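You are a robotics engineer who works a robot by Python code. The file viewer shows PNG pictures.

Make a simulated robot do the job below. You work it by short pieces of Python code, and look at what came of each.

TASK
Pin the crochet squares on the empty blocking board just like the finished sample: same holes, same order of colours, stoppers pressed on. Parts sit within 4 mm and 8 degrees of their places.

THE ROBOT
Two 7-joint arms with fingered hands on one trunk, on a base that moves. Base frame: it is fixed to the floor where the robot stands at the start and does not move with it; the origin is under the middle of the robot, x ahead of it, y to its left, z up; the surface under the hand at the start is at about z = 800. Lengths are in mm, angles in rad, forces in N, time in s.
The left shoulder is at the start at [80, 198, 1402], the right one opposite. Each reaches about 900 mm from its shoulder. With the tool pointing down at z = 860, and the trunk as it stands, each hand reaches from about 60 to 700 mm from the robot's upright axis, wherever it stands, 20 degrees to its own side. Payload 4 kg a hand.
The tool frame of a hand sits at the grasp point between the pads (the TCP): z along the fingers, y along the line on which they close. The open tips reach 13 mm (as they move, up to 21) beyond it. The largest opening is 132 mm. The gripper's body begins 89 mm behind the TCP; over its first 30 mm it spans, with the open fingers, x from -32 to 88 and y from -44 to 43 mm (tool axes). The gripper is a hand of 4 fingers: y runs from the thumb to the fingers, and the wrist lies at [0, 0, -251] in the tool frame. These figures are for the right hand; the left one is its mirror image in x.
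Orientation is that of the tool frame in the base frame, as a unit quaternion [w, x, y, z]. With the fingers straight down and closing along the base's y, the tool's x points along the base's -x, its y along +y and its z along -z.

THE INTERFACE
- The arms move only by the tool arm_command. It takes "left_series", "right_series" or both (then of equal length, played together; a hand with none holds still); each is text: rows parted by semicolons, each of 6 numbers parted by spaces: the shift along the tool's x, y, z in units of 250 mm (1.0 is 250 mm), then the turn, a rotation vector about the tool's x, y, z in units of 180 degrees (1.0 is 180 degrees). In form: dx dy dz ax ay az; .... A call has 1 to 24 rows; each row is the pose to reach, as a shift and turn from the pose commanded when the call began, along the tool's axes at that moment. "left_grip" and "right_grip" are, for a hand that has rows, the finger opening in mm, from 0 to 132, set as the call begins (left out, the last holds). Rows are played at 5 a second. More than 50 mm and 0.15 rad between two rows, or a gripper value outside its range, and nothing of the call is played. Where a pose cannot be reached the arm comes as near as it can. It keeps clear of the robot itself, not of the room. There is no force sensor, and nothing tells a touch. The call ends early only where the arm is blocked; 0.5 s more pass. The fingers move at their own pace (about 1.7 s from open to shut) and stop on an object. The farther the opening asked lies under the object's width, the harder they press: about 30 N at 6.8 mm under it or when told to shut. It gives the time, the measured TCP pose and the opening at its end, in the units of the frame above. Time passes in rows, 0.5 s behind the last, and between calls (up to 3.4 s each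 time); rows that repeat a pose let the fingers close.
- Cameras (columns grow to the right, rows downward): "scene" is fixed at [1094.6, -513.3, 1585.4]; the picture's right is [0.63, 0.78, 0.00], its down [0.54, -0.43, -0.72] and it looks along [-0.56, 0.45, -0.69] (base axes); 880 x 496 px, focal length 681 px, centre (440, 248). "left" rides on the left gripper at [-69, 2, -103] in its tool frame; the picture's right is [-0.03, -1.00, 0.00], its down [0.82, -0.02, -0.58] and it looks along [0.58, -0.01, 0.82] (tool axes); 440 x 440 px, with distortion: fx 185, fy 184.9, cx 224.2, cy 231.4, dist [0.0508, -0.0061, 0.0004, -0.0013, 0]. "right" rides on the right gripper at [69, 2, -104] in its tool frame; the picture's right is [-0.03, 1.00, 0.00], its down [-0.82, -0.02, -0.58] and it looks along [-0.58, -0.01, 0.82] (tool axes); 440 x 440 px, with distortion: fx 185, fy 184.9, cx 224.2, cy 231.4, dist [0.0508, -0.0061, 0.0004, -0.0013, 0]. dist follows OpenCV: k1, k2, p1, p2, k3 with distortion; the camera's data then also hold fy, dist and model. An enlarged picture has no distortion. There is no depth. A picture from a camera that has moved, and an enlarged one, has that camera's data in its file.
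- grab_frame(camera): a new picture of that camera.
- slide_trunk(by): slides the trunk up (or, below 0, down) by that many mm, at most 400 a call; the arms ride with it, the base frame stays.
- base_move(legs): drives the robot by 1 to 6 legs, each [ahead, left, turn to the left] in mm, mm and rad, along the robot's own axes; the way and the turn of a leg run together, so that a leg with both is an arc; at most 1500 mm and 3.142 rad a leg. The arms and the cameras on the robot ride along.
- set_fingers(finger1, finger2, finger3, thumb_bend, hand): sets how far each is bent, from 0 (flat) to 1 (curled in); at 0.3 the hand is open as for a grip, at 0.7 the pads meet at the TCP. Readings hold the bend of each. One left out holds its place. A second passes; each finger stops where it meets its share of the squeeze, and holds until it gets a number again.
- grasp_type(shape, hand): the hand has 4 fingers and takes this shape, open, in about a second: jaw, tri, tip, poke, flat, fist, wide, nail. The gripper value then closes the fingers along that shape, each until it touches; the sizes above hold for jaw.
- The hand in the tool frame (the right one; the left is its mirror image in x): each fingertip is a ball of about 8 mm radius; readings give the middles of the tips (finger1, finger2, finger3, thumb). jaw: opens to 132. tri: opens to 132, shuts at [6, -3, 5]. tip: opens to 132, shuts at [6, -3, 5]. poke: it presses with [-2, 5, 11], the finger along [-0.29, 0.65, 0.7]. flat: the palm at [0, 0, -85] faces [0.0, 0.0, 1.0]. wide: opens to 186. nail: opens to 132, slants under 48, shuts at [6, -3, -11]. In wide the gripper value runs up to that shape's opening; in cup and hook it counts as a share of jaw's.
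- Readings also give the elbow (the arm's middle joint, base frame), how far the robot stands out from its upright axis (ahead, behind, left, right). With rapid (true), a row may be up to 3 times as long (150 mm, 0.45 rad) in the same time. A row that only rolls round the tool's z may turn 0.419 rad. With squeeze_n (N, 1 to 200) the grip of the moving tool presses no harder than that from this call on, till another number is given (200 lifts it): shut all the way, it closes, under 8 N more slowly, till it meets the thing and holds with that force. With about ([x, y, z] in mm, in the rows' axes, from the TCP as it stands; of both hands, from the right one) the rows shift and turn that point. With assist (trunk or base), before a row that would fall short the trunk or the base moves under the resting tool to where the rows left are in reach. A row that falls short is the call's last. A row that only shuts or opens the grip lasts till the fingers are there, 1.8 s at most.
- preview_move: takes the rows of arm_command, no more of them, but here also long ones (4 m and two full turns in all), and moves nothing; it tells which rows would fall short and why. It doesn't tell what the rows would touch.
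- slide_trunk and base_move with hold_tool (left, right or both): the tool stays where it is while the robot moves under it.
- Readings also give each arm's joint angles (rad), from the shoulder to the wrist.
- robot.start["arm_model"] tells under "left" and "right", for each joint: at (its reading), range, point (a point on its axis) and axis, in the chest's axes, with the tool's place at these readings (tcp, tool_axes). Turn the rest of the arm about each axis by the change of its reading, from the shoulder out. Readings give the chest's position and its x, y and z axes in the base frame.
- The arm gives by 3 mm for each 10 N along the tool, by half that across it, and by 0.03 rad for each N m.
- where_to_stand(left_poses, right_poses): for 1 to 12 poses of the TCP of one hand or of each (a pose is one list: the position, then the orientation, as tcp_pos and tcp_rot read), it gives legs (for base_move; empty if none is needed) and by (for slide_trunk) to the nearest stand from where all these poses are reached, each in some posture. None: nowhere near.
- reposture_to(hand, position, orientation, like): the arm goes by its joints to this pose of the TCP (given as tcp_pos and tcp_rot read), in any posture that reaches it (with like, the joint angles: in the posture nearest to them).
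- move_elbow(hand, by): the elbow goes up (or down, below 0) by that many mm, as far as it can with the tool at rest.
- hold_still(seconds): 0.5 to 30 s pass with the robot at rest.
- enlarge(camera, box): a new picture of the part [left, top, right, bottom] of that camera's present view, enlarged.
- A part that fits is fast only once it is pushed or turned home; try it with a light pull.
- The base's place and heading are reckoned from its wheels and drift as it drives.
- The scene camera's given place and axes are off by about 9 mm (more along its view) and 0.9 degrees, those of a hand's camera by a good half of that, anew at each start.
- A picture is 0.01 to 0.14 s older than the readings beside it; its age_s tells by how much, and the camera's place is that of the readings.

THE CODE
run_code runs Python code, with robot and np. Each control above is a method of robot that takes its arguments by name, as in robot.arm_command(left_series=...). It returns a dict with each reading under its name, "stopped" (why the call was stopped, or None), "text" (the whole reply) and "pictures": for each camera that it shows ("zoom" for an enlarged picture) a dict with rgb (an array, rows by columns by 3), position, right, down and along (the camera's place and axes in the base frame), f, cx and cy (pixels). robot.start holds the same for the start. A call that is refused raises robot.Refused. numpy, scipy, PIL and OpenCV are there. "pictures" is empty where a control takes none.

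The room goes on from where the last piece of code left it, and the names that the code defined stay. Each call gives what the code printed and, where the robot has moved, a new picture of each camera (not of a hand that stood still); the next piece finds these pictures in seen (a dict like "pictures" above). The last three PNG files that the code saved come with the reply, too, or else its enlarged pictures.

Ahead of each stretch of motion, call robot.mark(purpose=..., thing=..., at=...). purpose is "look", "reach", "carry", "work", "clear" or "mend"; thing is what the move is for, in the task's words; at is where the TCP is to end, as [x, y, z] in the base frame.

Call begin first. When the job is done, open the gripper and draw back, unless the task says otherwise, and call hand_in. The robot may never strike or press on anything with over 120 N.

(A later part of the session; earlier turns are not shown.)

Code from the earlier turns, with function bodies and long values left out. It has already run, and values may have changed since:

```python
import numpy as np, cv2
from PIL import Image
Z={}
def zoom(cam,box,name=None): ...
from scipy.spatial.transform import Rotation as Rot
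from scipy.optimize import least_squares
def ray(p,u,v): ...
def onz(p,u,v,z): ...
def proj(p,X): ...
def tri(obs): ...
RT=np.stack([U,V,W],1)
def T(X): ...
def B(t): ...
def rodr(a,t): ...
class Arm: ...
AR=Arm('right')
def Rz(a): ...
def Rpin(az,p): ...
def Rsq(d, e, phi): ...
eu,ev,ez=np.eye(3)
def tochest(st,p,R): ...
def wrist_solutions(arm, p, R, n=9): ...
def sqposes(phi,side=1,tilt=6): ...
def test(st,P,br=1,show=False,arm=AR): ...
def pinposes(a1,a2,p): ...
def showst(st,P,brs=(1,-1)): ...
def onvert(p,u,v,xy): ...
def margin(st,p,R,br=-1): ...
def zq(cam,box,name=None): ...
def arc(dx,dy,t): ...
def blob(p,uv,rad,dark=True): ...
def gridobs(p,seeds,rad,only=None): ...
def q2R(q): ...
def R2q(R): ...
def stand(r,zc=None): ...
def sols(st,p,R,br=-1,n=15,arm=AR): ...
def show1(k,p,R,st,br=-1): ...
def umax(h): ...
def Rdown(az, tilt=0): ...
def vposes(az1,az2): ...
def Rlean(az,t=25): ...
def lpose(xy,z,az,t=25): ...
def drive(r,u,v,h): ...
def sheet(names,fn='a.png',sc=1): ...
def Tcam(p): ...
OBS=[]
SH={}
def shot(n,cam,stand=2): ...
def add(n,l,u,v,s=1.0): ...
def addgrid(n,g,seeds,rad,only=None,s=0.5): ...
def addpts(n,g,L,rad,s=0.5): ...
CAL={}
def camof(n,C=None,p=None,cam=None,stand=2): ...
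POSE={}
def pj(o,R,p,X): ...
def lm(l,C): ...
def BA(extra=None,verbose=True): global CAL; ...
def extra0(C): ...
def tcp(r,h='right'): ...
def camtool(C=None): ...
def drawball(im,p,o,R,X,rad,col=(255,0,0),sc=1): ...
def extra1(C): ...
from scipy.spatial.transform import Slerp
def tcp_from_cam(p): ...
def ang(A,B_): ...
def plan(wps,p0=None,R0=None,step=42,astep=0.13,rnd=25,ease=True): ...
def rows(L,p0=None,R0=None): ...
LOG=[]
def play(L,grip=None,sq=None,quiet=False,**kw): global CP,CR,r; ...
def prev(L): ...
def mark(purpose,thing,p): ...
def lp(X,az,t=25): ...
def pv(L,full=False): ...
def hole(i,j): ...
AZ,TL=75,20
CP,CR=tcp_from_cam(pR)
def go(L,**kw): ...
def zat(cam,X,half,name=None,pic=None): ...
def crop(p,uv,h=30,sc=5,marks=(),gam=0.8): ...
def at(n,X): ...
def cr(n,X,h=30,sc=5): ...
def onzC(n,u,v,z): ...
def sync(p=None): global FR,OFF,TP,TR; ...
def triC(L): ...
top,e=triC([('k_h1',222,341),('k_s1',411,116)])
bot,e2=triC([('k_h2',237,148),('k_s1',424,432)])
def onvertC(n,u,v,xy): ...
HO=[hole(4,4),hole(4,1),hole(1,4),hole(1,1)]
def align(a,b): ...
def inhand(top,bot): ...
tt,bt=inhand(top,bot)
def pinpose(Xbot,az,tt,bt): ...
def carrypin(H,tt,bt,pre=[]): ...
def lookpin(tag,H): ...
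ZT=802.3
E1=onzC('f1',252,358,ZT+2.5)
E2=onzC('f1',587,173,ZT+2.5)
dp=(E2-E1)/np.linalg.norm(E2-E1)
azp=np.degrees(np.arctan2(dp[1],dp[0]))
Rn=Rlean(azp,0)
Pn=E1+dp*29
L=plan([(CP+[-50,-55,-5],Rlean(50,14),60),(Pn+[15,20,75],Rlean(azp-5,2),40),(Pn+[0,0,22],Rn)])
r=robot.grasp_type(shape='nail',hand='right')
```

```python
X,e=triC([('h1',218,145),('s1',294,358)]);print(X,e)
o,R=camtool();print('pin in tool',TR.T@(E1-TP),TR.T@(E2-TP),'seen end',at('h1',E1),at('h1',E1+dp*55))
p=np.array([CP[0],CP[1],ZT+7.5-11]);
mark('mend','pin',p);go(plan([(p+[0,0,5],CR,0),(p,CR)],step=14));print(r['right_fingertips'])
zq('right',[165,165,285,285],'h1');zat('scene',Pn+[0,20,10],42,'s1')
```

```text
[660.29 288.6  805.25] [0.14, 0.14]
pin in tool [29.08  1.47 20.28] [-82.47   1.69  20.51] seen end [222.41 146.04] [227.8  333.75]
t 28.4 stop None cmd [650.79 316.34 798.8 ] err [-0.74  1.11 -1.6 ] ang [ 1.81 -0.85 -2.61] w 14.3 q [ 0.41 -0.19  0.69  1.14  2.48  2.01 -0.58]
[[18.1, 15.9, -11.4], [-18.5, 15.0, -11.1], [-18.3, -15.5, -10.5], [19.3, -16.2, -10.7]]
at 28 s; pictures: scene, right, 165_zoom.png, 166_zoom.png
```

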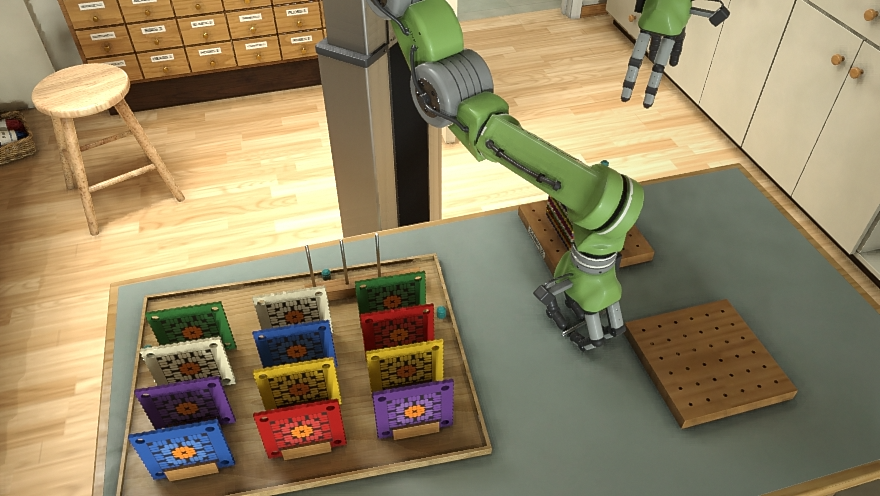

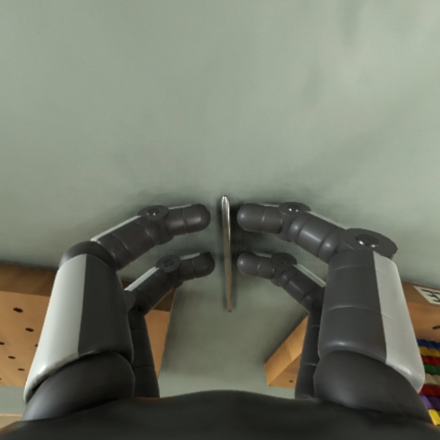

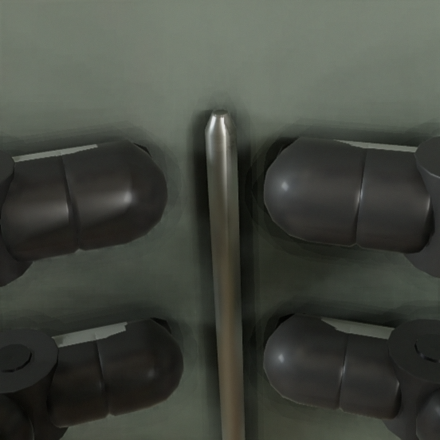

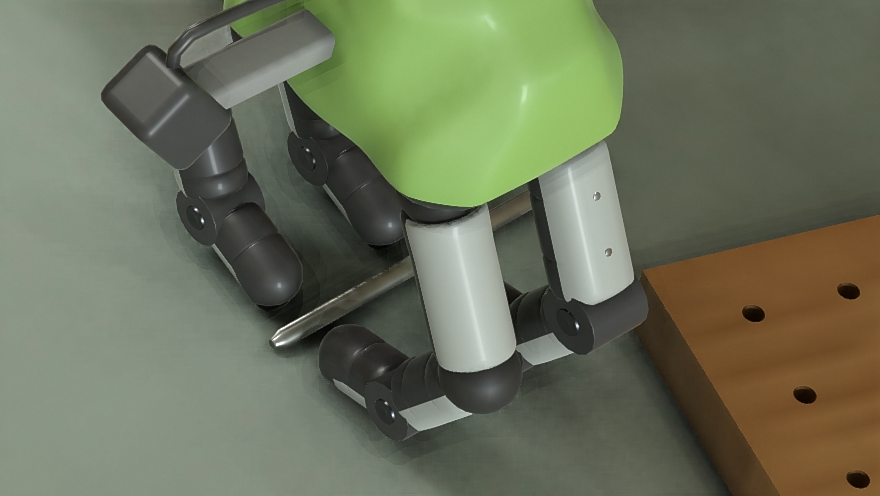

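```python
sync();shot('h1','right');print(OFF)
print(triC([('h1',217,113),('s1',274,344)]))
im=cv2.resize((255*(Z['s1']['rgb']/255.)**.6).astype(np.uint8),None,fx=3,fy=3,interpolation=cv2.INTER_CUBIC)
for X in np.array(r['right_fingertips']): drawball(im,Z['s1'],*camof('s1'),CP+np.array([-0.5,0.7,-1.2])+CR@X,8,sc=3)
Image.fromarray(im[450:1350,500:1500]).save('a.png')
```

```text
[ 0.05  1.62 -0.93]
(array([658.94, 289.58, 803.42]), [0.15, 0.15])
at 28 s; pictures: a.png
```

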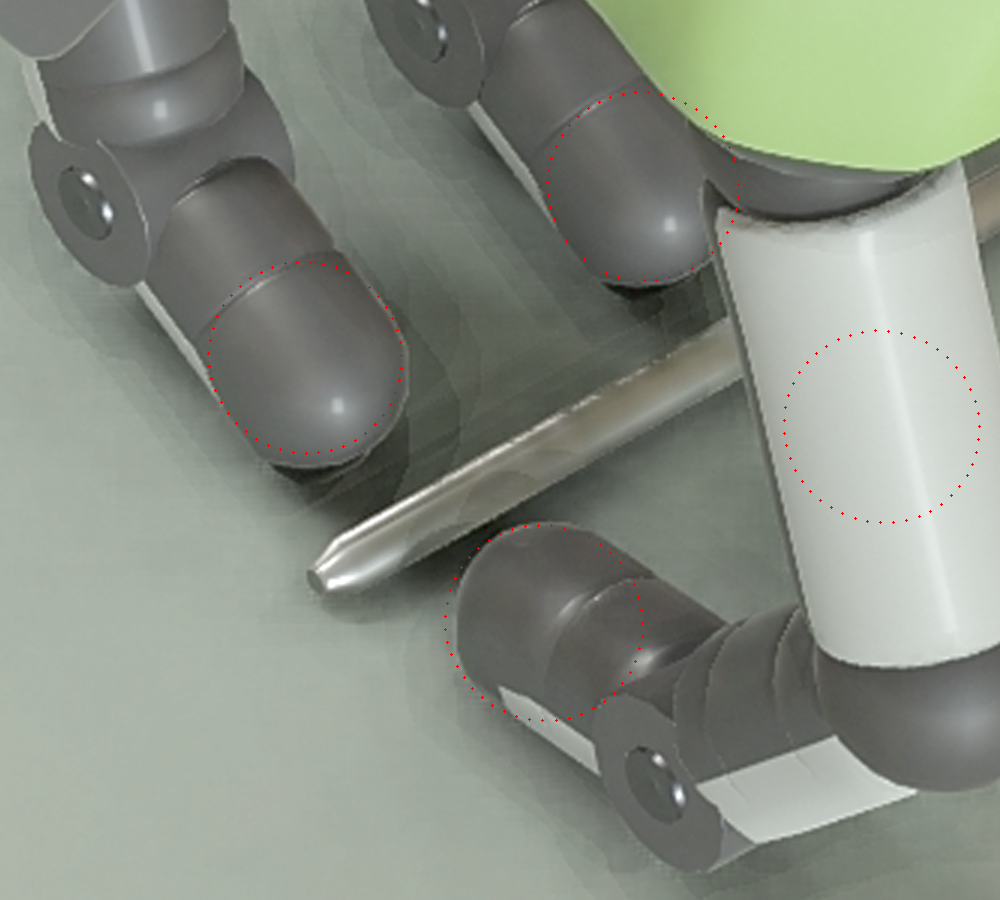

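```python
mark('mend','pin',CP)
p=CP+[0,0,-1.5]+CR@[0,0.8,0]
play([(p,CR),(p,CR),(p,CR)],grip=0,sq=5);print(r['right_fingertips'])
zq('right',[185,180,265,260],'h1')
go(plan([(CP+[0,0,16],CR)],step=8,ease=False));print(r['right_fingertips']);sync()
zq('right',[185,180,265,260],'h2');zat('scene',Pn+[0,20,20],42,'s1');sheet(['h1','h2']);sheet(['s1'],'b.png')
```

```text
t 29.4 stop None cmd [650.03 316.11 797.3 ] err [0.65 0.63 0.9 ] ang [ 1.81 -0.85 -2.61] w 0.0 q [ 0.41 -0.19  0.69  1.14  2.48  2.01 -0.58]
[[18.0, 8.1, -10.5], [-18.3, 8.0, -9.8], [-17.7, -7.5, -9.6], [18.8, -8.3, -10.0]]
t 30.2 stop None cmd [650.03 316.11 813.3 ] err [-0.58  1.74 -1.4 ] ang [ 1.81 -0.85 -2.61] w 0.7 q [ 0.4  -0.21  0.73  1.16  2.44  2.07 -0.61]
[[17.8, 7.0, -10.7], [-17.5, 8.3, -10.7], [-18.4, -7.9, -11.1], [19.3, -8.0, -11.8]]
at 30 s; pictures: scene, right, a.png, b.png
```

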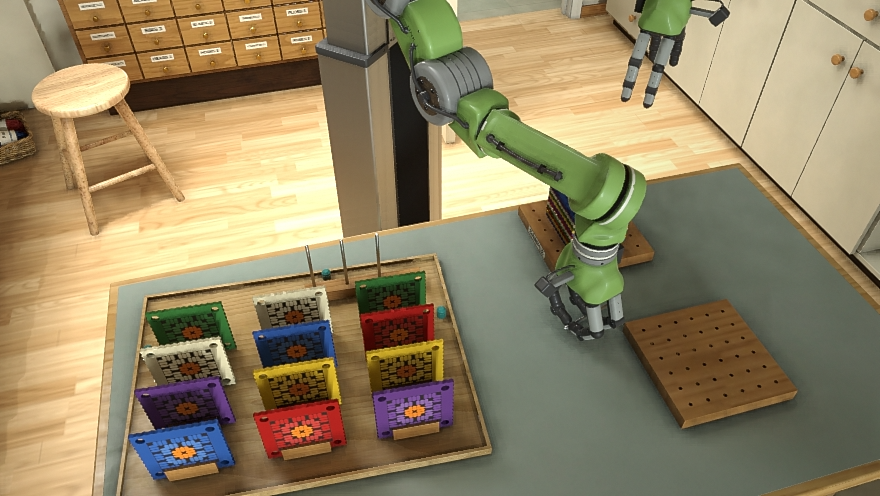

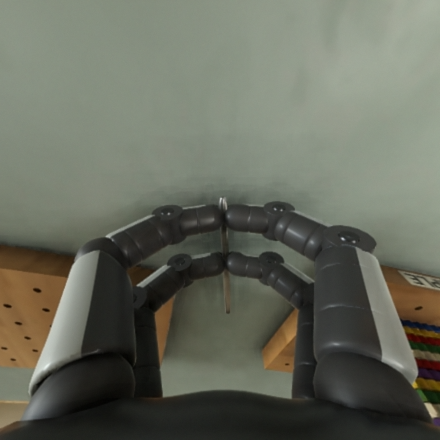

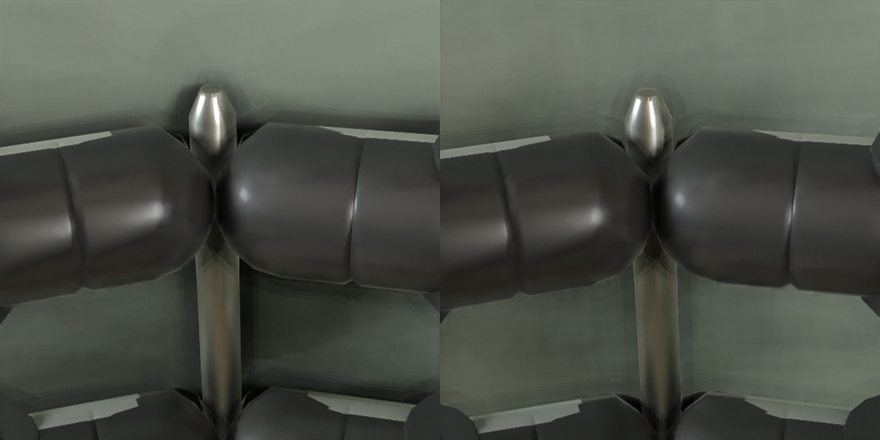

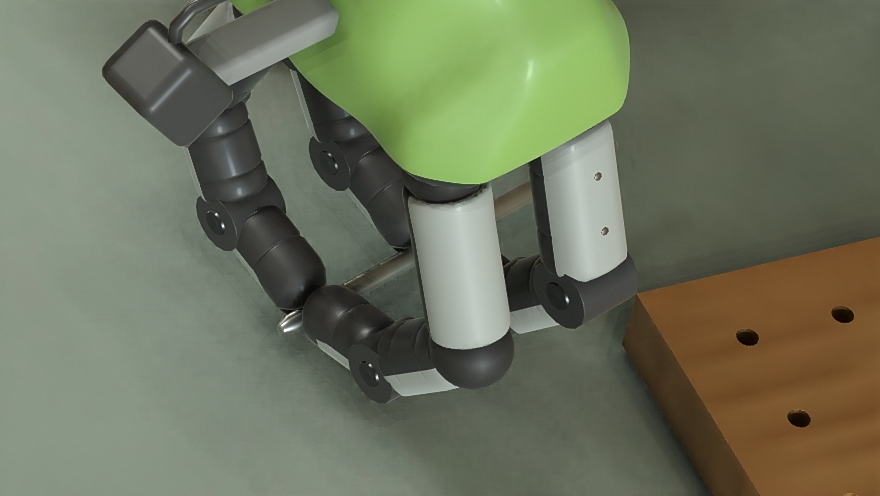

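```python
shot('h2','right');X,e=triC([('h2',207,92),('s1',283,327)]);print(X,e,'in tool',TR.T@(X-TP))
tt=np.array([29.,0,-5.5]);bt=np.array([-82.6,0,-5.5])
def chestT(r):
    return T(r['chest position']),RT.T@Rot.from_matrix(np.array(r['chest axes']).T).as_matrix()
CO,CRm=chestT(r)
def fkT(q):
    p,R,ps,_=AR.fk(q,True);return CRm@p+CO,CRm@R,ps@CRm.T+CO
qn=np.array(r['right_joint angles']);print(fkT(qn)[0]-CP,Rot.from_matrix(fkT(qn)[1]@CR.T).as_rotvec()*1000)
st=stand(r)
HO=[hole(4,4),hole(4,1),hole(1,4),hole(1,1)]
Re=Rpin(55,0);pe=HO[0]+[0,0,12]-Re@bt
S=sols(st,pe,Re,-1,30);print(np.array(S))
qe=S[int(len(S)*.7)]
for t in np.linspace(0,1,13):
    q=qn+(qe-qn)*t;p,R,ps=fkT(q);print(round(t,2),q[5].round(2),p.round(),'tip',(p+R@bt).round(),'z',R[:,2],'wr',ps[5].round())
```

```text
[659.55 290.43 819.37] [0.62, 0.62] in tool [28.99 -0.66 -7.23]
[-1.37  1.12 -0.07] [ 3.29 -4.26 -1.34]
[[ 0.45  0.44 -0.43  1.27  2.15 -0.79 -0.26]
 [ 0.45  0.41 -0.36  1.24  2.15 -0.79 -0.26]
 [ 0.45  0.37 -0.29  1.21  2.14 -0.79 -0.25]
 [ 0.45  0.33 -0.22  1.18  2.14 -0.79 -0.25]
 [ 0.45  0.29 -0.15  1.14  2.14 -0.79 -0.25]
 [ 0.45  0.26 -0.08  1.1   2.15 -0.79 -0.26]
 [ 0.45  0.23 -0.01  1.06  2.15 -0.79 -0.26]
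 [ 0.45  0.19  0.07  1.01  2.16 -0.79 -0.27]
 [ 0.45  0.16  0.14  0.96  2.17 -0.8  -0.28]
 [ 0.45  0.13  0.21  0.91  2.18 -0.8  -0.3 ]
 [ 0.45  0.11  0.28  0.86  2.2  -0.81 -0.31]
 [ 0.45  0.08  0.35  0.79  2.22 -0.82 -0.33]
 [ 0.45  0.06  0.42  0.73  2.24 -0.82 -0.35]
 [ 0.45  0.04  0.49  0.66  2.26 -0.84 -0.38]
 [ 0.45  0.02  0.57  0.58  2.29 -0.85 -0.41]
 [ 0.45  0.    0.64  0.5   2.32 -0.86 -0.44]
 [ 0.45 -0.01  0.71  0.4   2.36 -0.88 -0.47]
 [ 0.45 -0.01  0.78  0.3   2.4  -0.91 -0.51]
 [ 0.45  0.    0.85  0.17  2.45 -0.94 -0.56]]
0.0 2.07 [649. 317. 813.] tip [625. 396. 819.] z [ 0.  0. -1.] wr [ 648.  316. 1065.]
0.08 1.83 [694. 296. 805.] tip [663. 372. 798.] z [ 0.17 -0.08 -0.98] wr [ 651.  316. 1051.]
0.17 1.59 [740. 282. 804.] tip [702. 354. 786.] z [ 0.34 -0.13 -0.93] wr [ 654.  316. 1038.]
0.25 1.34 [782. 276. 811.] tip [740. 341. 781.] z [ 0.5  -0.15 -0.85] wr [ 657.  315. 1025.]
0.33 1.1 [820. 279. 823.] tip [776. 336. 782.] z [ 0.64 -0.14 -0.75] wr [ 659.  314. 1012.]
0.42 0.86 [852. 291. 839.] tip [808. 339. 788.] z [ 0.76 -0.09 -0.64] wr [660. 313. 999.]
0.5 0.62 [876. 312. 856.] tip [833. 350. 796.] z [ 0.85 -0.   -0.52] wr [661. 312. 987.]
0.58 0.38 [890. 339. 873.] tip [851. 367. 806.] z [ 0.91  0.11 -0.4 ] wr [662. 310. 974.]
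0.67 0.13 [894. 372. 889.] tip [860. 391. 816.] z [ 0.92  0.25 -0.29] wr [662. 309. 962.]
0.75 -0.11 [887. 407. 902.] tip [859. 418. 824.] z [ 0.9   0.4  -0.19] wr [662. 307. 950.]
0.83 -0.35 [869. 443. 911.] tip [849. 447. 830.] z [ 0.83  0.55 -0.11] wr [661. 305. 938.]
0.92 -0.59 [840. 477. 915.] tip [829. 476. 833.] z [ 0.72  0.69 -0.05] wr [660. 303. 927.]
1.0 -0.84 [802. 506. 916.] tip [799. 502. 833.] z [ 0.57  0.82 -0.  ] wr [658. 301. 916.]
at 30 s; pictures: none, as the robot has not moved
```

```python
def armq(Wt,q3,q):
    q=np.array(q,float);q[2]=q3
    def f(x):
        q[[0,1,3]]=x;return fkT(q)[2][5]-Wt
    x=least_squares(f,q[[0,1,3]].copy()).x;q[[0,1,3]]=x;return q.copy()
def gq(q6): return 2*np.arctan(.5*np.tan(q6/2))
def swing(qn,qe,n,bulge,P0,R0,P1,R1,q5b=0.2):
    W0=fkT(qn)[2][5];W1=fkT(qe)[2][5];out=[];q=qn.copy()
    d0=(P0-fkT(qn)[0],Rot.from_matrix(R0@fkT(qn)[1].T).as_rotvec());d1=(P1-fkT(qe)[0],Rot.from_matrix(R1@fkT(qe)[1].T).as_rotvec())
    r0=qn[4]+qn[6]+gq(qn[5]);r1=qe[4]+qe[6]+gq(qe[5])
    w=np.ones(n);w[0]=.5;w[-1]=.4;w[-2]=.8
    for s_ in np.cumsum(w)/w.sum():
        q[5]=qn[5]+(qe[5]-qn[5])*s_;q[4]=qn[4]+(qe[4]-qn[4])*s_+q5b*np.sin(np.pi*s_);q[6]=r0+(r1-r0)*s_-q[4]-gq(q[5])
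        q=armq(W0+(W1-W0)*s_+bulge(s_),qn[2]+(qe[2]-qn[2])*s_,q);p,R,ps=fkT(q)
        out.append((p+d0[0]*(1-s_)+d1[0]*s_,Rot.from_rotvec(d0[1]*(1-s_)+d1[1]*s_).as_matrix()@R,q.copy(),ps[5]))
    return out
qe=S[13];pe=HO[0]+[0,0,8]-Re@bt;qe=AR.ik(CRm.T@(pe-CO),CRm.T@Re,qe)[0]
SW=swing(qn,qe,24,lambda s:np.array([-75,-40,0])*np.sin(np.pi*s)+np.array([0,0,72])*np.sin(np.pi*s**.62)**1.2,CP,CR,pe,Re)
pp,RR=CP,CR
for p,R,q,w in SW:
    print(q,p.round(),'tip',(p+R@bt).round(),'wr',w.round(),round(np.linalg.norm(p-pp)),round(ang(R,RR),3));pp,RR=p,R
L=[x[:2] for x in SW];print(pv(L,True))
```

```text
[ 0.41 -0.23  0.73  1.23  2.45  2.01 -0.59] [669. 316. 828.] tip [644. 394. 832.] wr [ 643.  313. 1078.] 24 0.095
[ 0.41 -0.25  0.72  1.32  2.47  1.88 -0.56] [695. 311. 846.] tip [668. 390. 846.] wr [ 633.  307. 1090.] 33 0.149
[ 0.42 -0.28  0.7   1.39  2.49  1.75 -0.54] [717. 306. 863.] tip [688. 384. 859.] wr [ 623.  301. 1096.] 28 0.135
[ 0.42 -0.31  0.69  1.45  2.51  1.62 -0.52] [735. 301. 878.] tip [704. 377. 870.] wr [ 614.  295. 1099.] 25 0.127
[ 0.43 -0.34  0.68  1.49  2.53  1.49 -0.52] [751. 296. 893.] tip [718. 371. 879.] wr [ 606.  290. 1099.] 22 0.121
[ 0.44 -0.36  0.67  1.53  2.54  1.36 -0.51] [764. 292. 907.] tip [730. 365. 887.] wr [ 599.  285. 1097.] 20 0.117
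[ 0.44 -0.38  0.66  1.55  2.55  1.24 -0.52] [775. 288. 920.] tip [740. 359. 894.] wr [ 592.  281. 1092.] 17 0.115
[ 0.45 -0.4   0.65  1.56  2.56  1.11 -0.52] [785. 286. 931.] tip [750. 353. 900.] wr [ 587.  277. 1086.] 16 0.113
[ 0.45 -0.41  0.64  1.56  2.57  0.98 -0.52] [794. 284. 942.] tip [759. 349. 904.] wr [ 583.  274. 1079.] 14 0.112
[ 0.46 -0.42  0.63  1.56  2.57  0.85 -0.53] [802. 285. 952.] tip [767. 346. 907.] wr [ 580.  271. 1070.] 12 0.112
[ 0.46 -0.42  0.61  1.54  2.57  0.72 -0.53] [809. 287. 960.] tip [776. 344. 909.] wr [ 578.  270. 1060.] 11 0.112
[ 0.46 -0.42  0.6   1.51  2.56  0.59 -0.54] [815. 292. 967.] tip [784. 345. 911.] wr [ 578.  269. 1050.] 11 0.112
[ 0.47 -0.41  0.59  1.48  2.55  0.47 -0.54] [821. 300. 973.] tip [792. 347. 912.] wr [ 580.  268. 1038.] 11 0.112
[ 0.47 -0.39  0.58  1.44  2.54  0.34 -0.54] [826. 311. 978.] tip [800. 353. 912.] wr [ 582.  269. 1026.] 13 0.113
[ 0.47 -0.37  0.57  1.39  2.52  0.21 -0.53] [830. 324. 981.] tip [807. 360. 910.] wr [ 587.  270. 1014.] 14 0.113
[ 0.47 -0.34  0.56  1.33  2.5   0.08 -0.53] [834. 341. 982.] tip [813. 371. 908.] wr [ 592.  272. 1001.] 17 0.114
[ 0.46 -0.3   0.55  1.27  2.47 -0.05 -0.52] [836. 360. 981.] tip [818. 385. 904.] wr [599. 275. 988.] 19 0.114
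[ 0.46 -0.26  0.54  1.19  2.45 -0.17 -0.51] [836. 381. 977.] tip [822. 400. 898.] wr [607. 278. 975.] 22 0.115
[ 0.46 -0.22  0.52  1.11  2.42 -0.3  -0.49] [835. 405. 971.] tip [824. 418. 890.] wr [615. 282. 962.] 24 0.115
[ 0.46 -0.16  0.51  1.02  2.39 -0.43 -0.47] [831. 429. 961.] tip [823. 438. 879.] wr [625. 286. 950.] 27 0.116
[ 0.46 -0.1   0.5   0.92  2.35 -0.56 -0.45] [825. 454. 949.] tip [819. 459. 866.] wr [635. 291. 937.] 29 0.117
[ 0.45 -0.04  0.49  0.8   2.32 -0.69 -0.43] [817. 479. 933.] tip [813. 479. 851.] wr [646. 295. 926.] 30 0.119
[ 0.45  0.02  0.48  0.7   2.29 -0.79 -0.41] [808. 498. 920.] tip [805. 495. 837.] wr [654. 299. 917.] 25 0.097
[ 0.45  0.05  0.48  0.65  2.28 -0.84 -0.39] [803. 507. 913.] tip [800. 502. 830.] wr [659. 301. 913.] 12 0.049
every row is in reach
right fingertips at the last pose, as now bent (base frame): [[931.0, 147.0, 931.0], [932.0, 146.0, 895.0], [923.0, 160.0, 895.0], [922.0, 159.0, 932.0]]
at 30 s; pictures: scene
```

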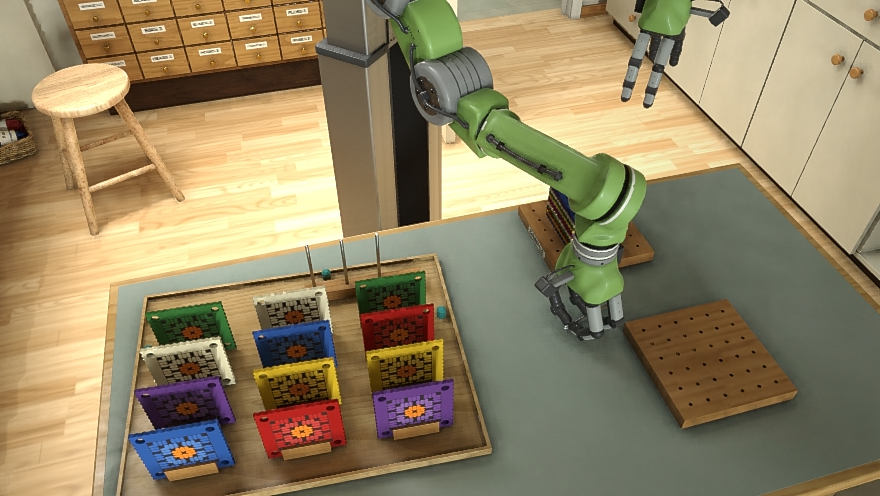

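```python
bt=np.array([-82.6,0,-7.]);tt=np.array([29.,0,-7.])
pe=HO[0]+[0,0,8]-Re@bt
ss=np.linspace(0,1,25);w=np.ones(24);w[0]=.5;w[-1]=.4;w[-2]=.8;sv=np.cumsum(w)/w.sum()
want=np.interp(sv,[0,.025,.07,.12,.8,.93,1],[819,828,839,843,843,838,pe[2]-82.6])
zb_=np.zeros(24)
for it in range(5):
    SW=swing(qn,qe,24,lambda s:np.array([-75,-40,0])*np.sin(np.pi*s)+ez*np.interp(s,sv,zb_),CP,CR,pe,Re)
    zb_+=want-np.array([(x[0]+x[1]@bt)[2] for x in SW]);zb_[-1]=0
pp,RR=CP,CR
for p,R,q,w in SW:
    print(q,p.round(),'tip',(p+R@bt).round(),'wr',w.round(),round(np.linalg.norm(p-pp)),round(ang(R,RR),3));pp,RR=p,R
L=[x[:2] for x in SW];t=pv(L);print(t)
if 'every row' in t:
    mark('mend','pin',pe);play(L[:8]);print(r['right_fingertips']);sync()
    zq('right',[185,180,265,260],'h2');zat('scene',CP,50,'s1')
```

```text
[ 0.41 -0.23  0.73  1.21  2.45  2.01 -0.59] [665. 314. 822.] tip [639. 393. 827.] wr [ 643.  313. 1072.] 17 0.078
[ 0.41 -0.26  0.72  1.3   2.47  1.88 -0.56] [689. 309. 836.] tip [662. 387. 838.] wr [ 633.  307. 1081.] 29 0.141
[ 0.42 -0.29  0.7   1.35  2.49  1.75 -0.54] [707. 303. 844.] tip [677. 380. 842.] wr [ 623.  301. 1082.] 20 0.118
[ 0.42 -0.32  0.69  1.39  2.51  1.62 -0.52] [721. 296. 849.] tip [688. 372. 843.] wr [ 614.  295. 1078.] 16 0.108
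[ 0.43 -0.35  0.68  1.41  2.53  1.49 -0.52] [733. 290. 854.] tip [698. 364. 842.] wr [ 606.  290. 1072.] 14 0.105
[ 0.44 -0.37  0.67  1.43  2.54  1.36 -0.51] [744. 285. 859.] tip [708. 357. 842.] wr [ 599.  285. 1064.] 13 0.105
[ 0.44 -0.39  0.66  1.44  2.55  1.24 -0.52] [755. 281. 864.] tip [716. 351. 841.] wr [ 592.  281. 1056.] 12 0.105
[ 0.45 -0.4   0.65  1.44  2.56  1.11 -0.52] [765. 279. 869.] tip [725. 345. 840.] wr [ 587.  277. 1047.] 12 0.106
[ 0.45 -0.41  0.64  1.43  2.57  0.98 -0.52] [775. 278. 874.] tip [734. 341. 839.] wr [ 583.  274. 1037.] 11 0.107
[ 0.46 -0.42  0.63  1.42  2.57  0.85 -0.53] [784. 279. 879.] tip [743. 338. 838.] wr [ 580.  271. 1027.] 11 0.108
[ 0.46 -0.42  0.61  1.39  2.57  0.72 -0.53] [793. 283. 885.] tip [752. 337. 837.] wr [ 578.  270. 1016.] 11 0.109
[ 0.46 -0.41  0.6   1.36  2.56  0.59 -0.54] [802. 289. 890.] tip [762. 338. 837.] wr [ 578.  269. 1005.] 12 0.111
[ 0.47 -0.39  0.59  1.32  2.55  0.47 -0.54] [810. 297. 896.] tip [772. 341. 837.] wr [580. 268. 994.] 13 0.113
[ 0.47 -0.37  0.58  1.28  2.54  0.34 -0.54] [818. 309. 901.] tip [781. 347. 838.] wr [582. 269. 983.] 15 0.114
[ 0.47 -0.35  0.57  1.23  2.52  0.21 -0.53] [825. 323. 907.] tip [791. 356. 839.] wr [587. 270. 973.] 17 0.116
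[ 0.47 -0.31  0.56  1.18  2.5   0.08 -0.53] [830. 340. 913.] tip [799. 367. 841.] wr [592. 272. 963.] 19 0.118
[ 0.46 -0.28  0.55  1.12  2.47 -0.05 -0.52] [834. 360. 918.] tip [807. 381. 843.] wr [599. 275. 954.] 21 0.12
[ 0.46 -0.24  0.54  1.06  2.45 -0.17 -0.51] [836. 382. 923.] tip [813. 398. 845.] wr [607. 278. 946.] 23 0.121
[ 0.46 -0.19  0.52  1.    2.42 -0.3  -0.49] [835. 406. 927.] tip [816. 417. 847.] wr [615. 282. 939.] 24 0.122
[ 0.46 -0.14  0.51  0.93  2.39 -0.43 -0.47] [832. 430. 928.] tip [818. 437. 847.] wr [625. 286. 932.] 25 0.122
[ 0.46 -0.09  0.5   0.86  2.35 -0.56 -0.45] [827. 456. 927.] tip [816. 458. 845.] wr [635. 291. 926.] 26 0.123
[ 0.45 -0.03  0.49  0.77  2.32 -0.69 -0.43] [818. 480. 923.] tip [811. 479. 840.] wr [646. 295. 920.] 27 0.123
[ 0.45  0.02  0.48  0.69  2.29 -0.79 -0.41] [809. 499. 917.] tip [804. 495. 834.] wr [654. 299. 915.] 22 0.098
[ 0.45  0.05  0.48  0.65  2.28 -0.84 -0.39] [804. 508. 913.] tip [800. 502. 830.] wr [659. 301. 913.] 11 0.049
every row is in reach
t 32.3 stop None cmd [765.12 278.88 868.89] err [ 0.74  0.63 -1.09] ang [-0.97  0.24  5.25] w 0.6 q [ 0.45 -0.36  0.58  1.49  2.56  1.13 -0.54]
[[17.8, 7.0, -10.7], [-17.9, 7.0, -11.0], [-18.4, -7.9, -11.1], [19.3, -8.0, -11.8]]
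at 32 s; pictures: scene, right, 182_zoom.png, 183_zoom.png
```

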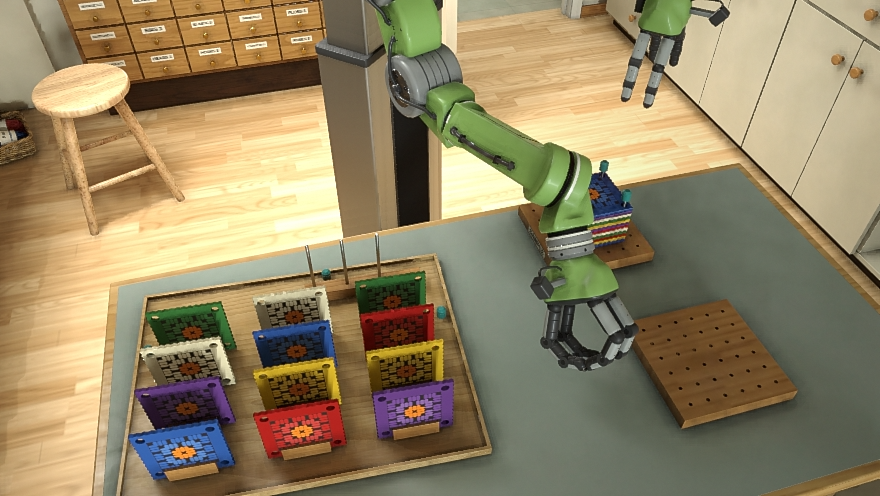

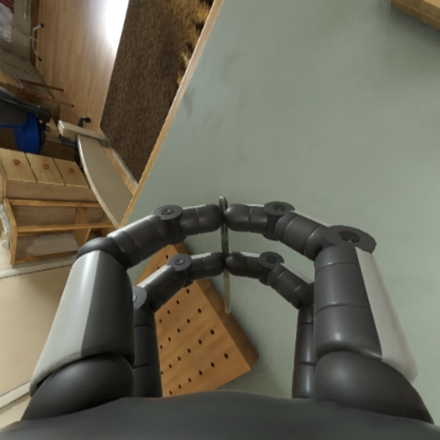

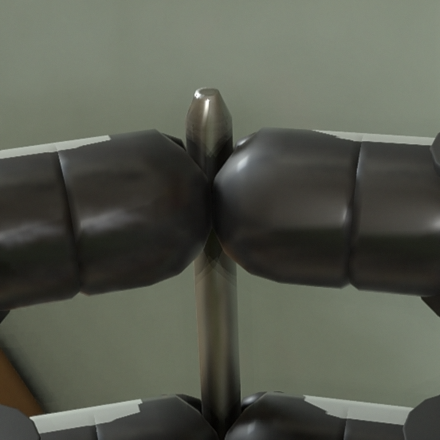

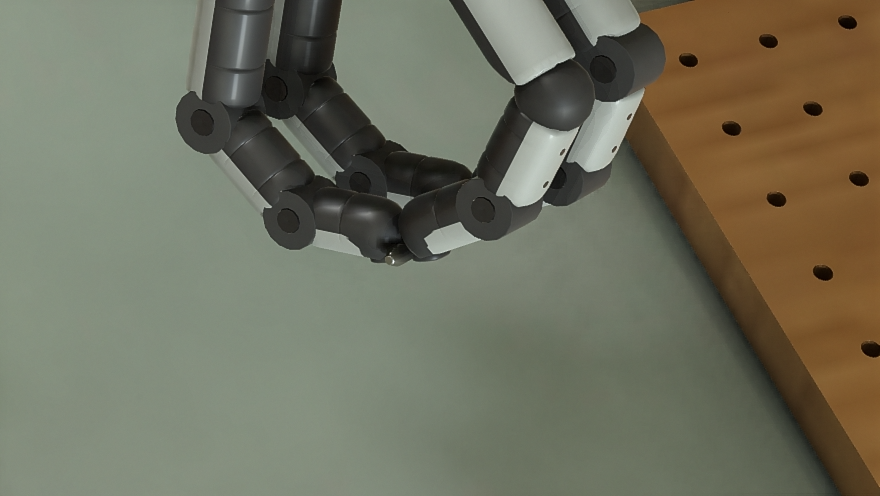

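```python
go(L[8:]);print(r['right_fingertips']);sync()
lookpin('A',HO[0])
```

```text
t 35.9 stop None cmd [803.73 508.22 912.8 ] err [-1.87  0.86  0.2 ] ang [ 1.99 -0.21  5.49] w 0.6 q [ 0.45  0.12  0.29  0.8   2.26 -0.83 -0.37]
[[17.8, 6.6, -11.4], [-17.9, 7.0, -11.0], [-18.4, -7.9, -11.1], [18.6, -8.3, -11.1]]
Ab [799.7 502.5 830.2] [216.5  214.62]
AB [799.7 502.5 830.2] [445.45 238.8 ]
At [799.7 502.5 941.8] [220.01 212.42]
AT [799.7 502.5 941.8] [439.64 246.21]
at 36 s; pictures: scene, right, a.png, b.png
```

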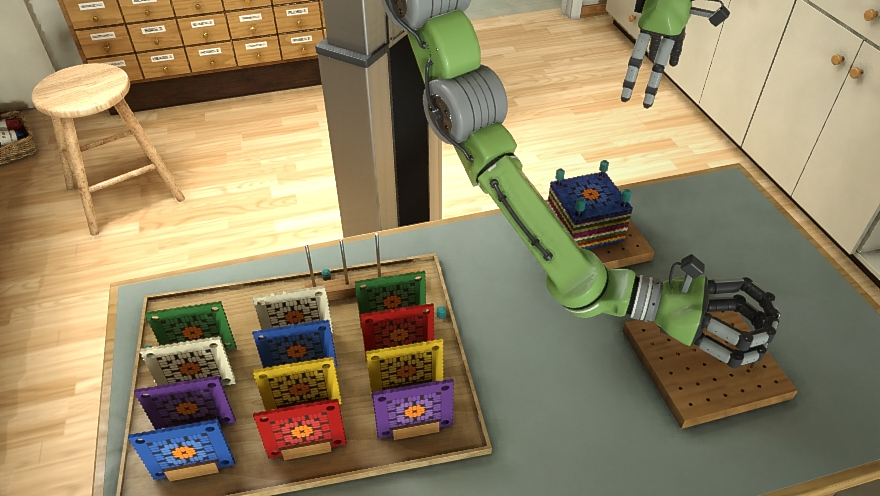

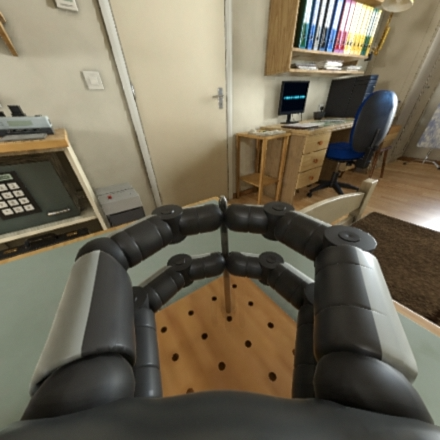

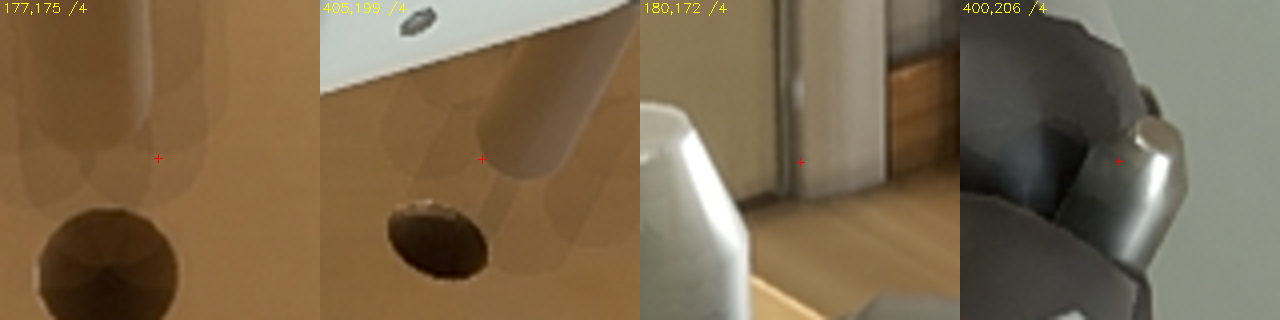

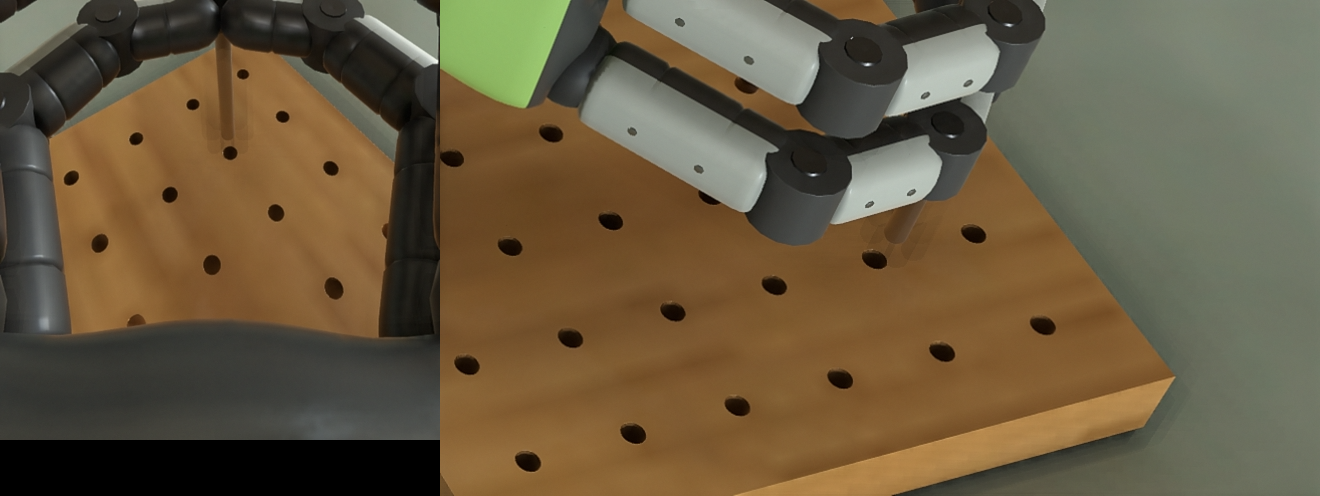

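```python
def cc(p,uv,h,sc,lo=None,hi=None):
    im=crop(p,uv,h,sc,gam=1).astype(float);lo=np.percentile(im[20:],1);hi=np.percentile(im[20:],99.5);return np.clip((im-lo)/(hi-lo)*255,0,255).astype(np.uint8)
A=np.hstack([cc(Z['At'],(185,225),50,4),cc(Z['Ab'],(200,200),25,8),cc(Z['AT'],(445,245),20,10),cc(Z['AB'],(457,232),20,10)])
Bq=np.hstack([cc(Z['a1'],(232,215),25,8),cc(Z['k_h2'],(237,155),20,10),cc(Z['pins6'],(713,70),20,10),cc(Z['k_s1'],(424,425),20,10)])
C_=np.hstack([cc(Z['f1'],(262,355),20,10),cc(Z['f1'],(578,178),20,10),cc(Z['k_s1'],(411,122),20,10),cc(Z['k_h1'],(222,325),33,6)[:396]if 0 else cc(Z['k_h1'],(222,325),40,5)])
Image.fromarray(np.vstack([A,Bq,C_])).save('a.png')
```

```text
at 36 s; pictures: a.png
```

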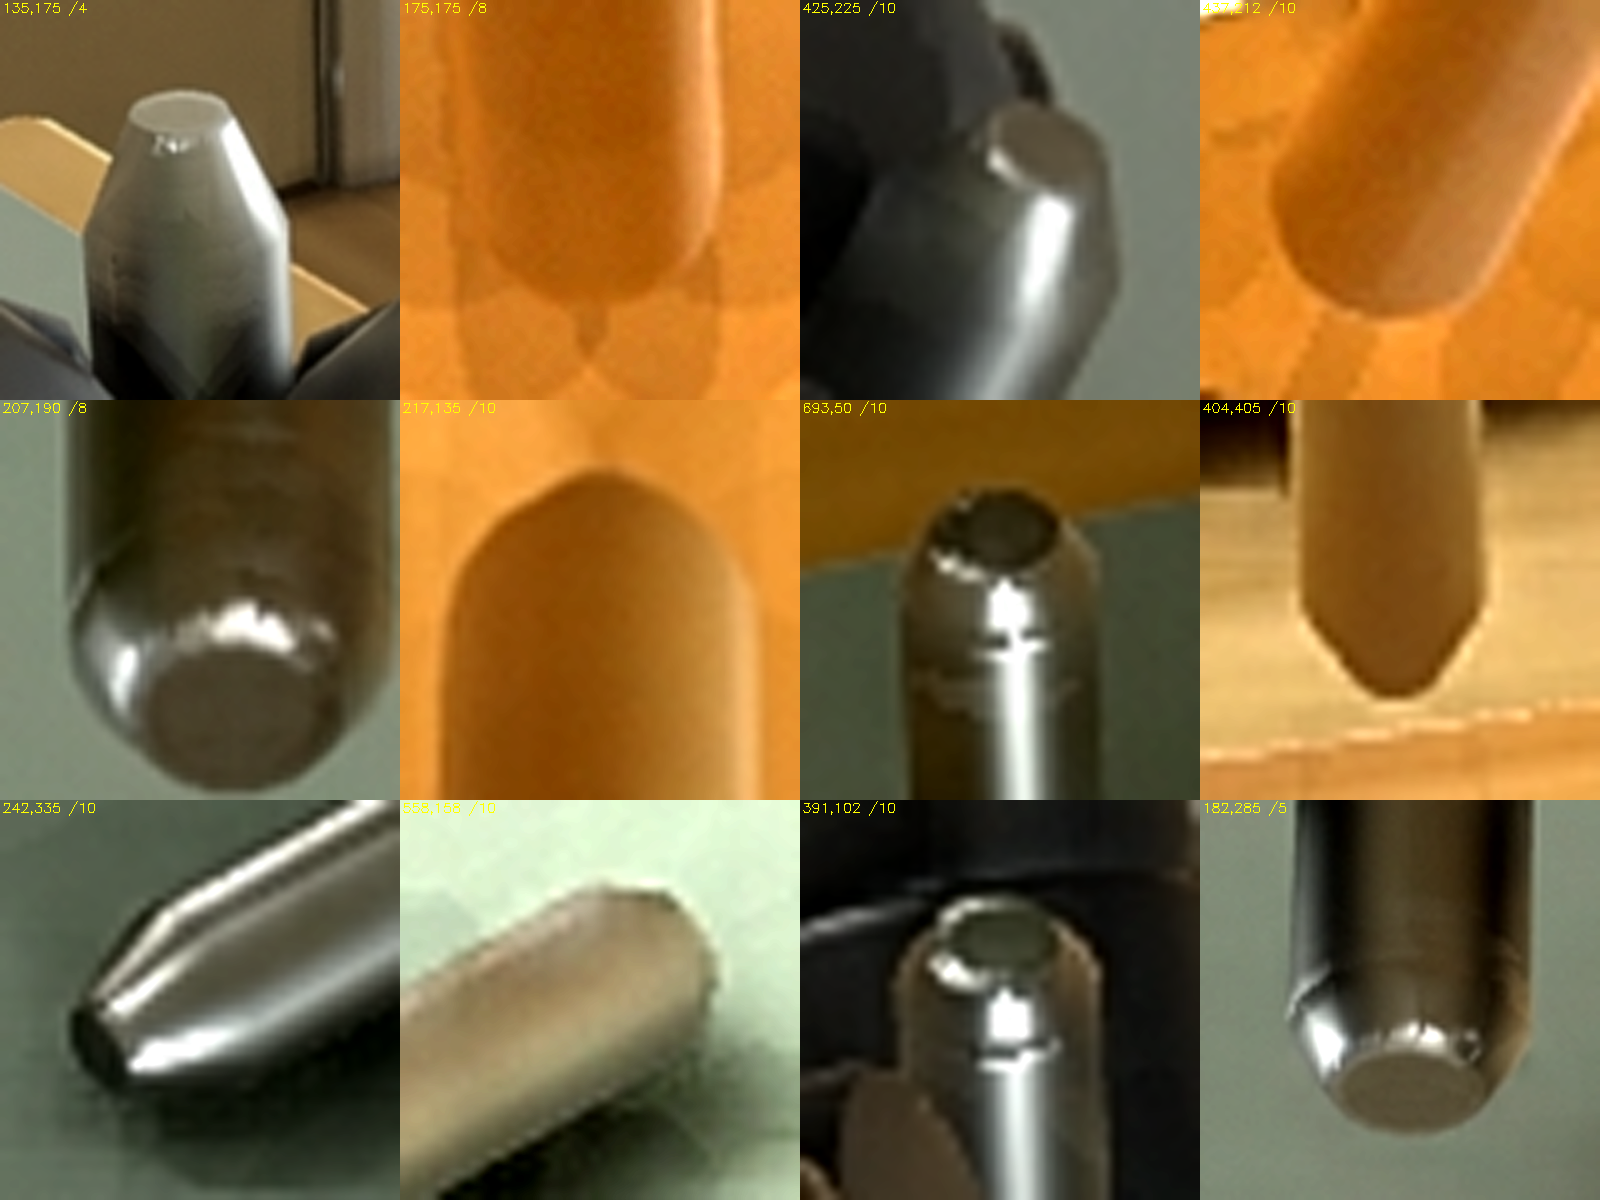

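```python
WR=np.array([0,0,-251.3])
def planA(wps,about=WR,step=42,astep=0.135,p0=None,R0=None,rnd=25):
    """like plan, but the tool point 'about' runs along the polyline"""
    p0=CP if p0 is None else p0;R0=CR if R0 is None else R0
    D=plan([(np.array(w[0])+w[1]@about,w[1],*(w[2:])) for w in wps],p0+R0@about,R0,step=3,astep=.01,rnd=rnd,ease=False)
    return resample([(p0,R0)]+[(p-R@about,R) for p,R in D],step,astep)
def resample(D,step=42,astep=.135,e0=True,e1=True):
    P=np.array([d[0] for d in D]);Rs=Rot.from_matrix([d[1] for d in D])
    c=np.r_[0,np.cumsum(np.maximum(np.linalg.norm(np.diff(P,axis=0),axis=1)/step,(Rs[:-1].inv()*Rs[1:]).magnitude()/astep)+1e-9)];L=c[-1]
    k=int(np.ceil(L+.4*e0+.7*e1));w=np.ones(k)
    if k>2:
        if e0:w[0]=.6
        if e1:w[-1]=.4;w[-2]=.9
    s=np.minimum(np.cumsum(w)/w.sum()*L,L);sl=Slerp(c,Rs)
    return [(np.array([np.interp(x,c,P[:,j]) for j in range(3)]),sl(x).as_matrix()) for x in s]
def simq(L,q=None,show=True,pts=()):
    q=np.array(r['right_joint angles']) if q is None else np.array(q);out=[]
    for p,R in L:
        q,e=AR.ik(CRm.T@(p-CO),CRm.T@R,q);out.append(q)
        if show: print(q,'e%.3f'%e,p.round(),'wr',(p+R@WR).round(),*[(p+R@x).round() for x in pts])
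    return out
Rl=Rpin(45,90);Pl=np.array([672,290,798.5])
L=planA([(np.array([790,470,905]),Rpin(53,18),40),(np.array([735,365,858]),Rpin(49,58),40),(Pl+[0,0,14],Rl,5),(Pl,Rl)])
print(len(L));simq(L,pts=[bt]);print(pv(L))
```

```text
14
[ 0.46  0.03  0.41  0.85  2.04 -0.76 -0.19] e0.000 [802. 501. 911.] wr [656. 297. 929.] [794. 490. 829.]
[ 0.48 -0.11  0.59  0.88  1.71 -0.72  0.09] e0.000 [797. 486. 908.] wr [651. 288. 957.] [783. 468. 828.]
[ 0.49 -0.23  0.78  0.87  1.43 -0.74  0.37] e0.000 [791. 470. 906.] wr [648. 280. 986.] [771. 444. 830.]
[ 0.5  -0.29  0.9   0.82  1.22 -0.78  0.57] e0.000 [785. 456. 891.] wr [ 647.  277. 1001.] [759. 423. 820.]
[ 0.51 -0.35  1.01  0.79  1.05 -0.86  0.75] e0.000 [777. 439. 879.] wr [ 647.  274. 1016.] [745. 400. 814.]
[ 0.52 -0.39  1.1   0.76  0.91 -0.96  0.91] e0.000 [768. 421. 870.] wr [ 647.  271. 1032.] [730. 375. 811.]
[ 0.52 -0.43  1.18  0.74  0.8  -1.07  1.05] e0.000 [756. 400. 861.] wr [ 648.  269. 1046.] [714. 350. 810.]
[ 0.52 -0.45  1.24  0.71  0.72 -1.18  1.17] e0.000 [744. 380. 851.] wr [ 649.  269. 1056.] [698. 326. 809.]
[ 0.52 -0.45  1.28  0.67  0.66 -1.3   1.27] e0.000 [731. 360. 843.] wr [ 652.  270. 1064.] [680. 303. 809.]
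[ 0.52 -0.44  1.31  0.63  0.62 -1.41  1.36] e0.000 [717. 342. 833.] wr [ 656.  274. 1067.] [663. 283. 810.]
[ 0.51 -0.41  1.33  0.57  0.58 -1.52  1.45] e0.000 [702. 324. 823.] wr [ 661.  279. 1067.] [646. 265. 810.]
[ 0.5  -0.38  1.34  0.51  0.55 -1.63  1.54] e0.000 [687. 307. 816.] wr [ 667.  284. 1065.] [630. 247. 813.]
[ 0.49 -0.35  1.35  0.45  0.53 -1.73  1.61] e0.000 [672. 290. 812.] wr [ 671.  288. 1064.] [614. 232. 819.]
[ 0.49 -0.32  1.3   0.44  0.51 -1.69  1.6 ] e0.000 [672. 290. 798.] wr [ 672.  290. 1050.] [614. 232. 806.]
every row is in reach
at 36 s; pictures: scene
```

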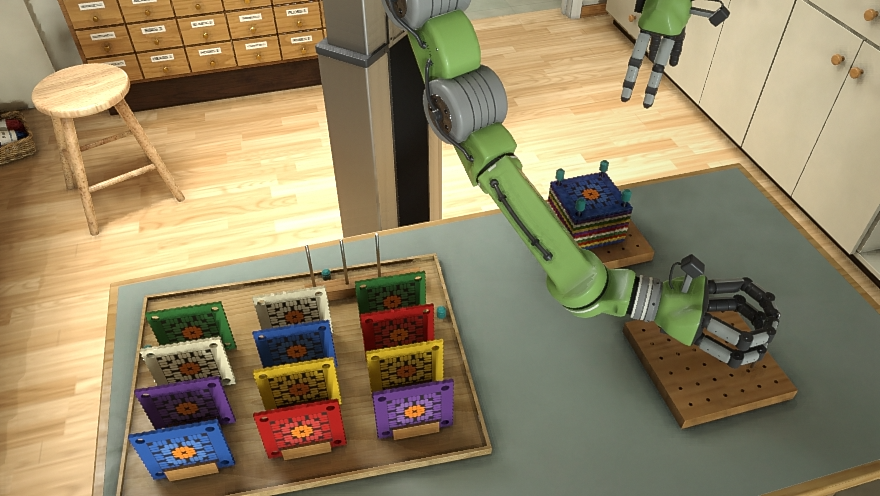

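```python
# keep this view for the calibration (the name 'Ag' was used before)
old=[o for o in OBS if o[0]=='Ag'];OBS[:]=[o for o in OBS if o[0]!='Ag'];POSE.pop('Ag',None)
Z['g2']=Z['Ag'];shot('g2','right')
for n in ('Ab','At','Ag','h1','h2','t1'): SH.pop(n,None);POSE.pop(n,None)
print(addgrid('g2','B',[((i,j),at('g2',hole(i,j))) for i,j in ((3,3),(5,5),(5,2),(2,4),(4,4))],15))
s=BA(extra1,verbose=False);print(CAL['gB'],CAL['zb'],CAL['right'],CAL['scene'],CAL[POSE['g2']])
def tipw(X,R): return np.array(X,float)-R@bt,R
L=planA([(*tipw([765,455,843],Rpin(53,18)),40),(*tipw([670,320,843],Rpin(49,62)),40),(Pl+[0,0,16],Rl,6),(Pl+[0,0,3],Rl,0),(Pl,Rl)],about=bt,step=38)
print(len(L));simq(L,pts=[bt])
mark('mend','pin',Pl);go(L)
play([(CP,CR)],grip=16);print(r['right_fingertips']);sync()
```

```text
10
[759.91 464.13   1.34] [822.3] [-0.31 -2.89 -0.39  8.97 -4.01  4.46] [  1.05  -4.05 -16.76  -5.85  -5.88  -1.78] [ 0.13 -0.47 -0.04 -0.73 -0.4   0.1 ]
14
[ 0.45  0.    0.43  0.87  2.01 -0.75 -0.17] e0.000 [799. 502. 915.] wr [654. 298. 934.] [791. 491. 833.]
[ 0.46 -0.16  0.64  0.9   1.66 -0.7   0.15] e0.000 [791. 490. 918.] wr [645. 292. 968.] [777. 471. 838.]
[ 0.48 -0.31  0.85  0.91  1.37 -0.74  0.44] e0.000 [779. 473. 918.] wr [636. 283. 999.] [759. 446. 842.]
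[ 0.47 -0.38  1.    0.87  1.14 -0.8   0.68] e0.000 [773. 463. 914.] wr [ 636.  284. 1025.] [747. 430. 843.]
[ 0.48 -0.45  1.13  0.84  0.98 -0.9   0.88] e0.000 [764. 448. 908.] wr [ 634.  283. 1046.] [732. 408. 843.]
[ 0.48 -0.49  1.22  0.82  0.85 -1.01  1.04] e0.000 [754. 431. 901.] wr [ 634.  282. 1065.] [716. 386. 843.]
[ 0.47 -0.52  1.29  0.79  0.77 -1.14  1.17] e0.000 [743. 414. 893.] wr [ 636.  284. 1080.] [700. 363. 843.]
[ 0.47 -0.52  1.35  0.75  0.7  -1.26  1.28] e0.000 [732. 396. 884.] wr [ 639.  286. 1090.] [685. 342. 843.]
[ 0.46 -0.5   1.38  0.7   0.65 -1.38  1.38] e0.000 [722. 380. 873.] wr [ 646.  292. 1096.] [672. 322. 841.]
[ 0.47 -0.49  1.4   0.65  0.62 -1.49  1.45] e0.000 [708. 355. 859.] wr [ 650.  290. 1095.] [655. 296. 837.]
[ 0.47 -0.45  1.4   0.58  0.59 -1.59  1.52] e0.000 [696. 333. 844.] wr [ 658.  291. 1088.] [640. 273. 832.]
[ 0.48 -0.4   1.38  0.51  0.56 -1.67  1.58] e0.000 [683. 310. 828.] wr [ 666.  291. 1078.] [626. 250. 826.]
[ 0.49 -0.34  1.34  0.44  0.53 -1.73  1.62] e0.000 [673. 291. 813.] wr [ 673.  291. 1064.] [614. 233. 820.]
[ 0.49 -0.32  1.3   0.43  0.51 -1.69  1.6 ] e0.000 [672. 290. 798.] wr [ 672.  290. 1050.] [614. 232. 806.]
t 39.2 stop None cmd [672.  290.  798.5] err [-2.45 -1.03  0.5 ] ang [-0.    0.    1.27] w 0.2 q [ 0.49 -0.29  1.17  0.51  0.5  -1.66  1.58]
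t 40.5 stop None cmd [672.  290.  798.5] err [ 0.02 -2.28 -1.2 ] ang [-0.    0.    1.27] w 14.8 q [ 0.49 -0.29  1.17  0.51  0.5  -1.66  1.58]
[[17.9, 16.4, -10.8], [-18.8, 16.3, -11.1], [-18.4, -16.5, -10.5], [19.6, -15.8, -11.3]]
at 41 s; pictures: scene, right
```

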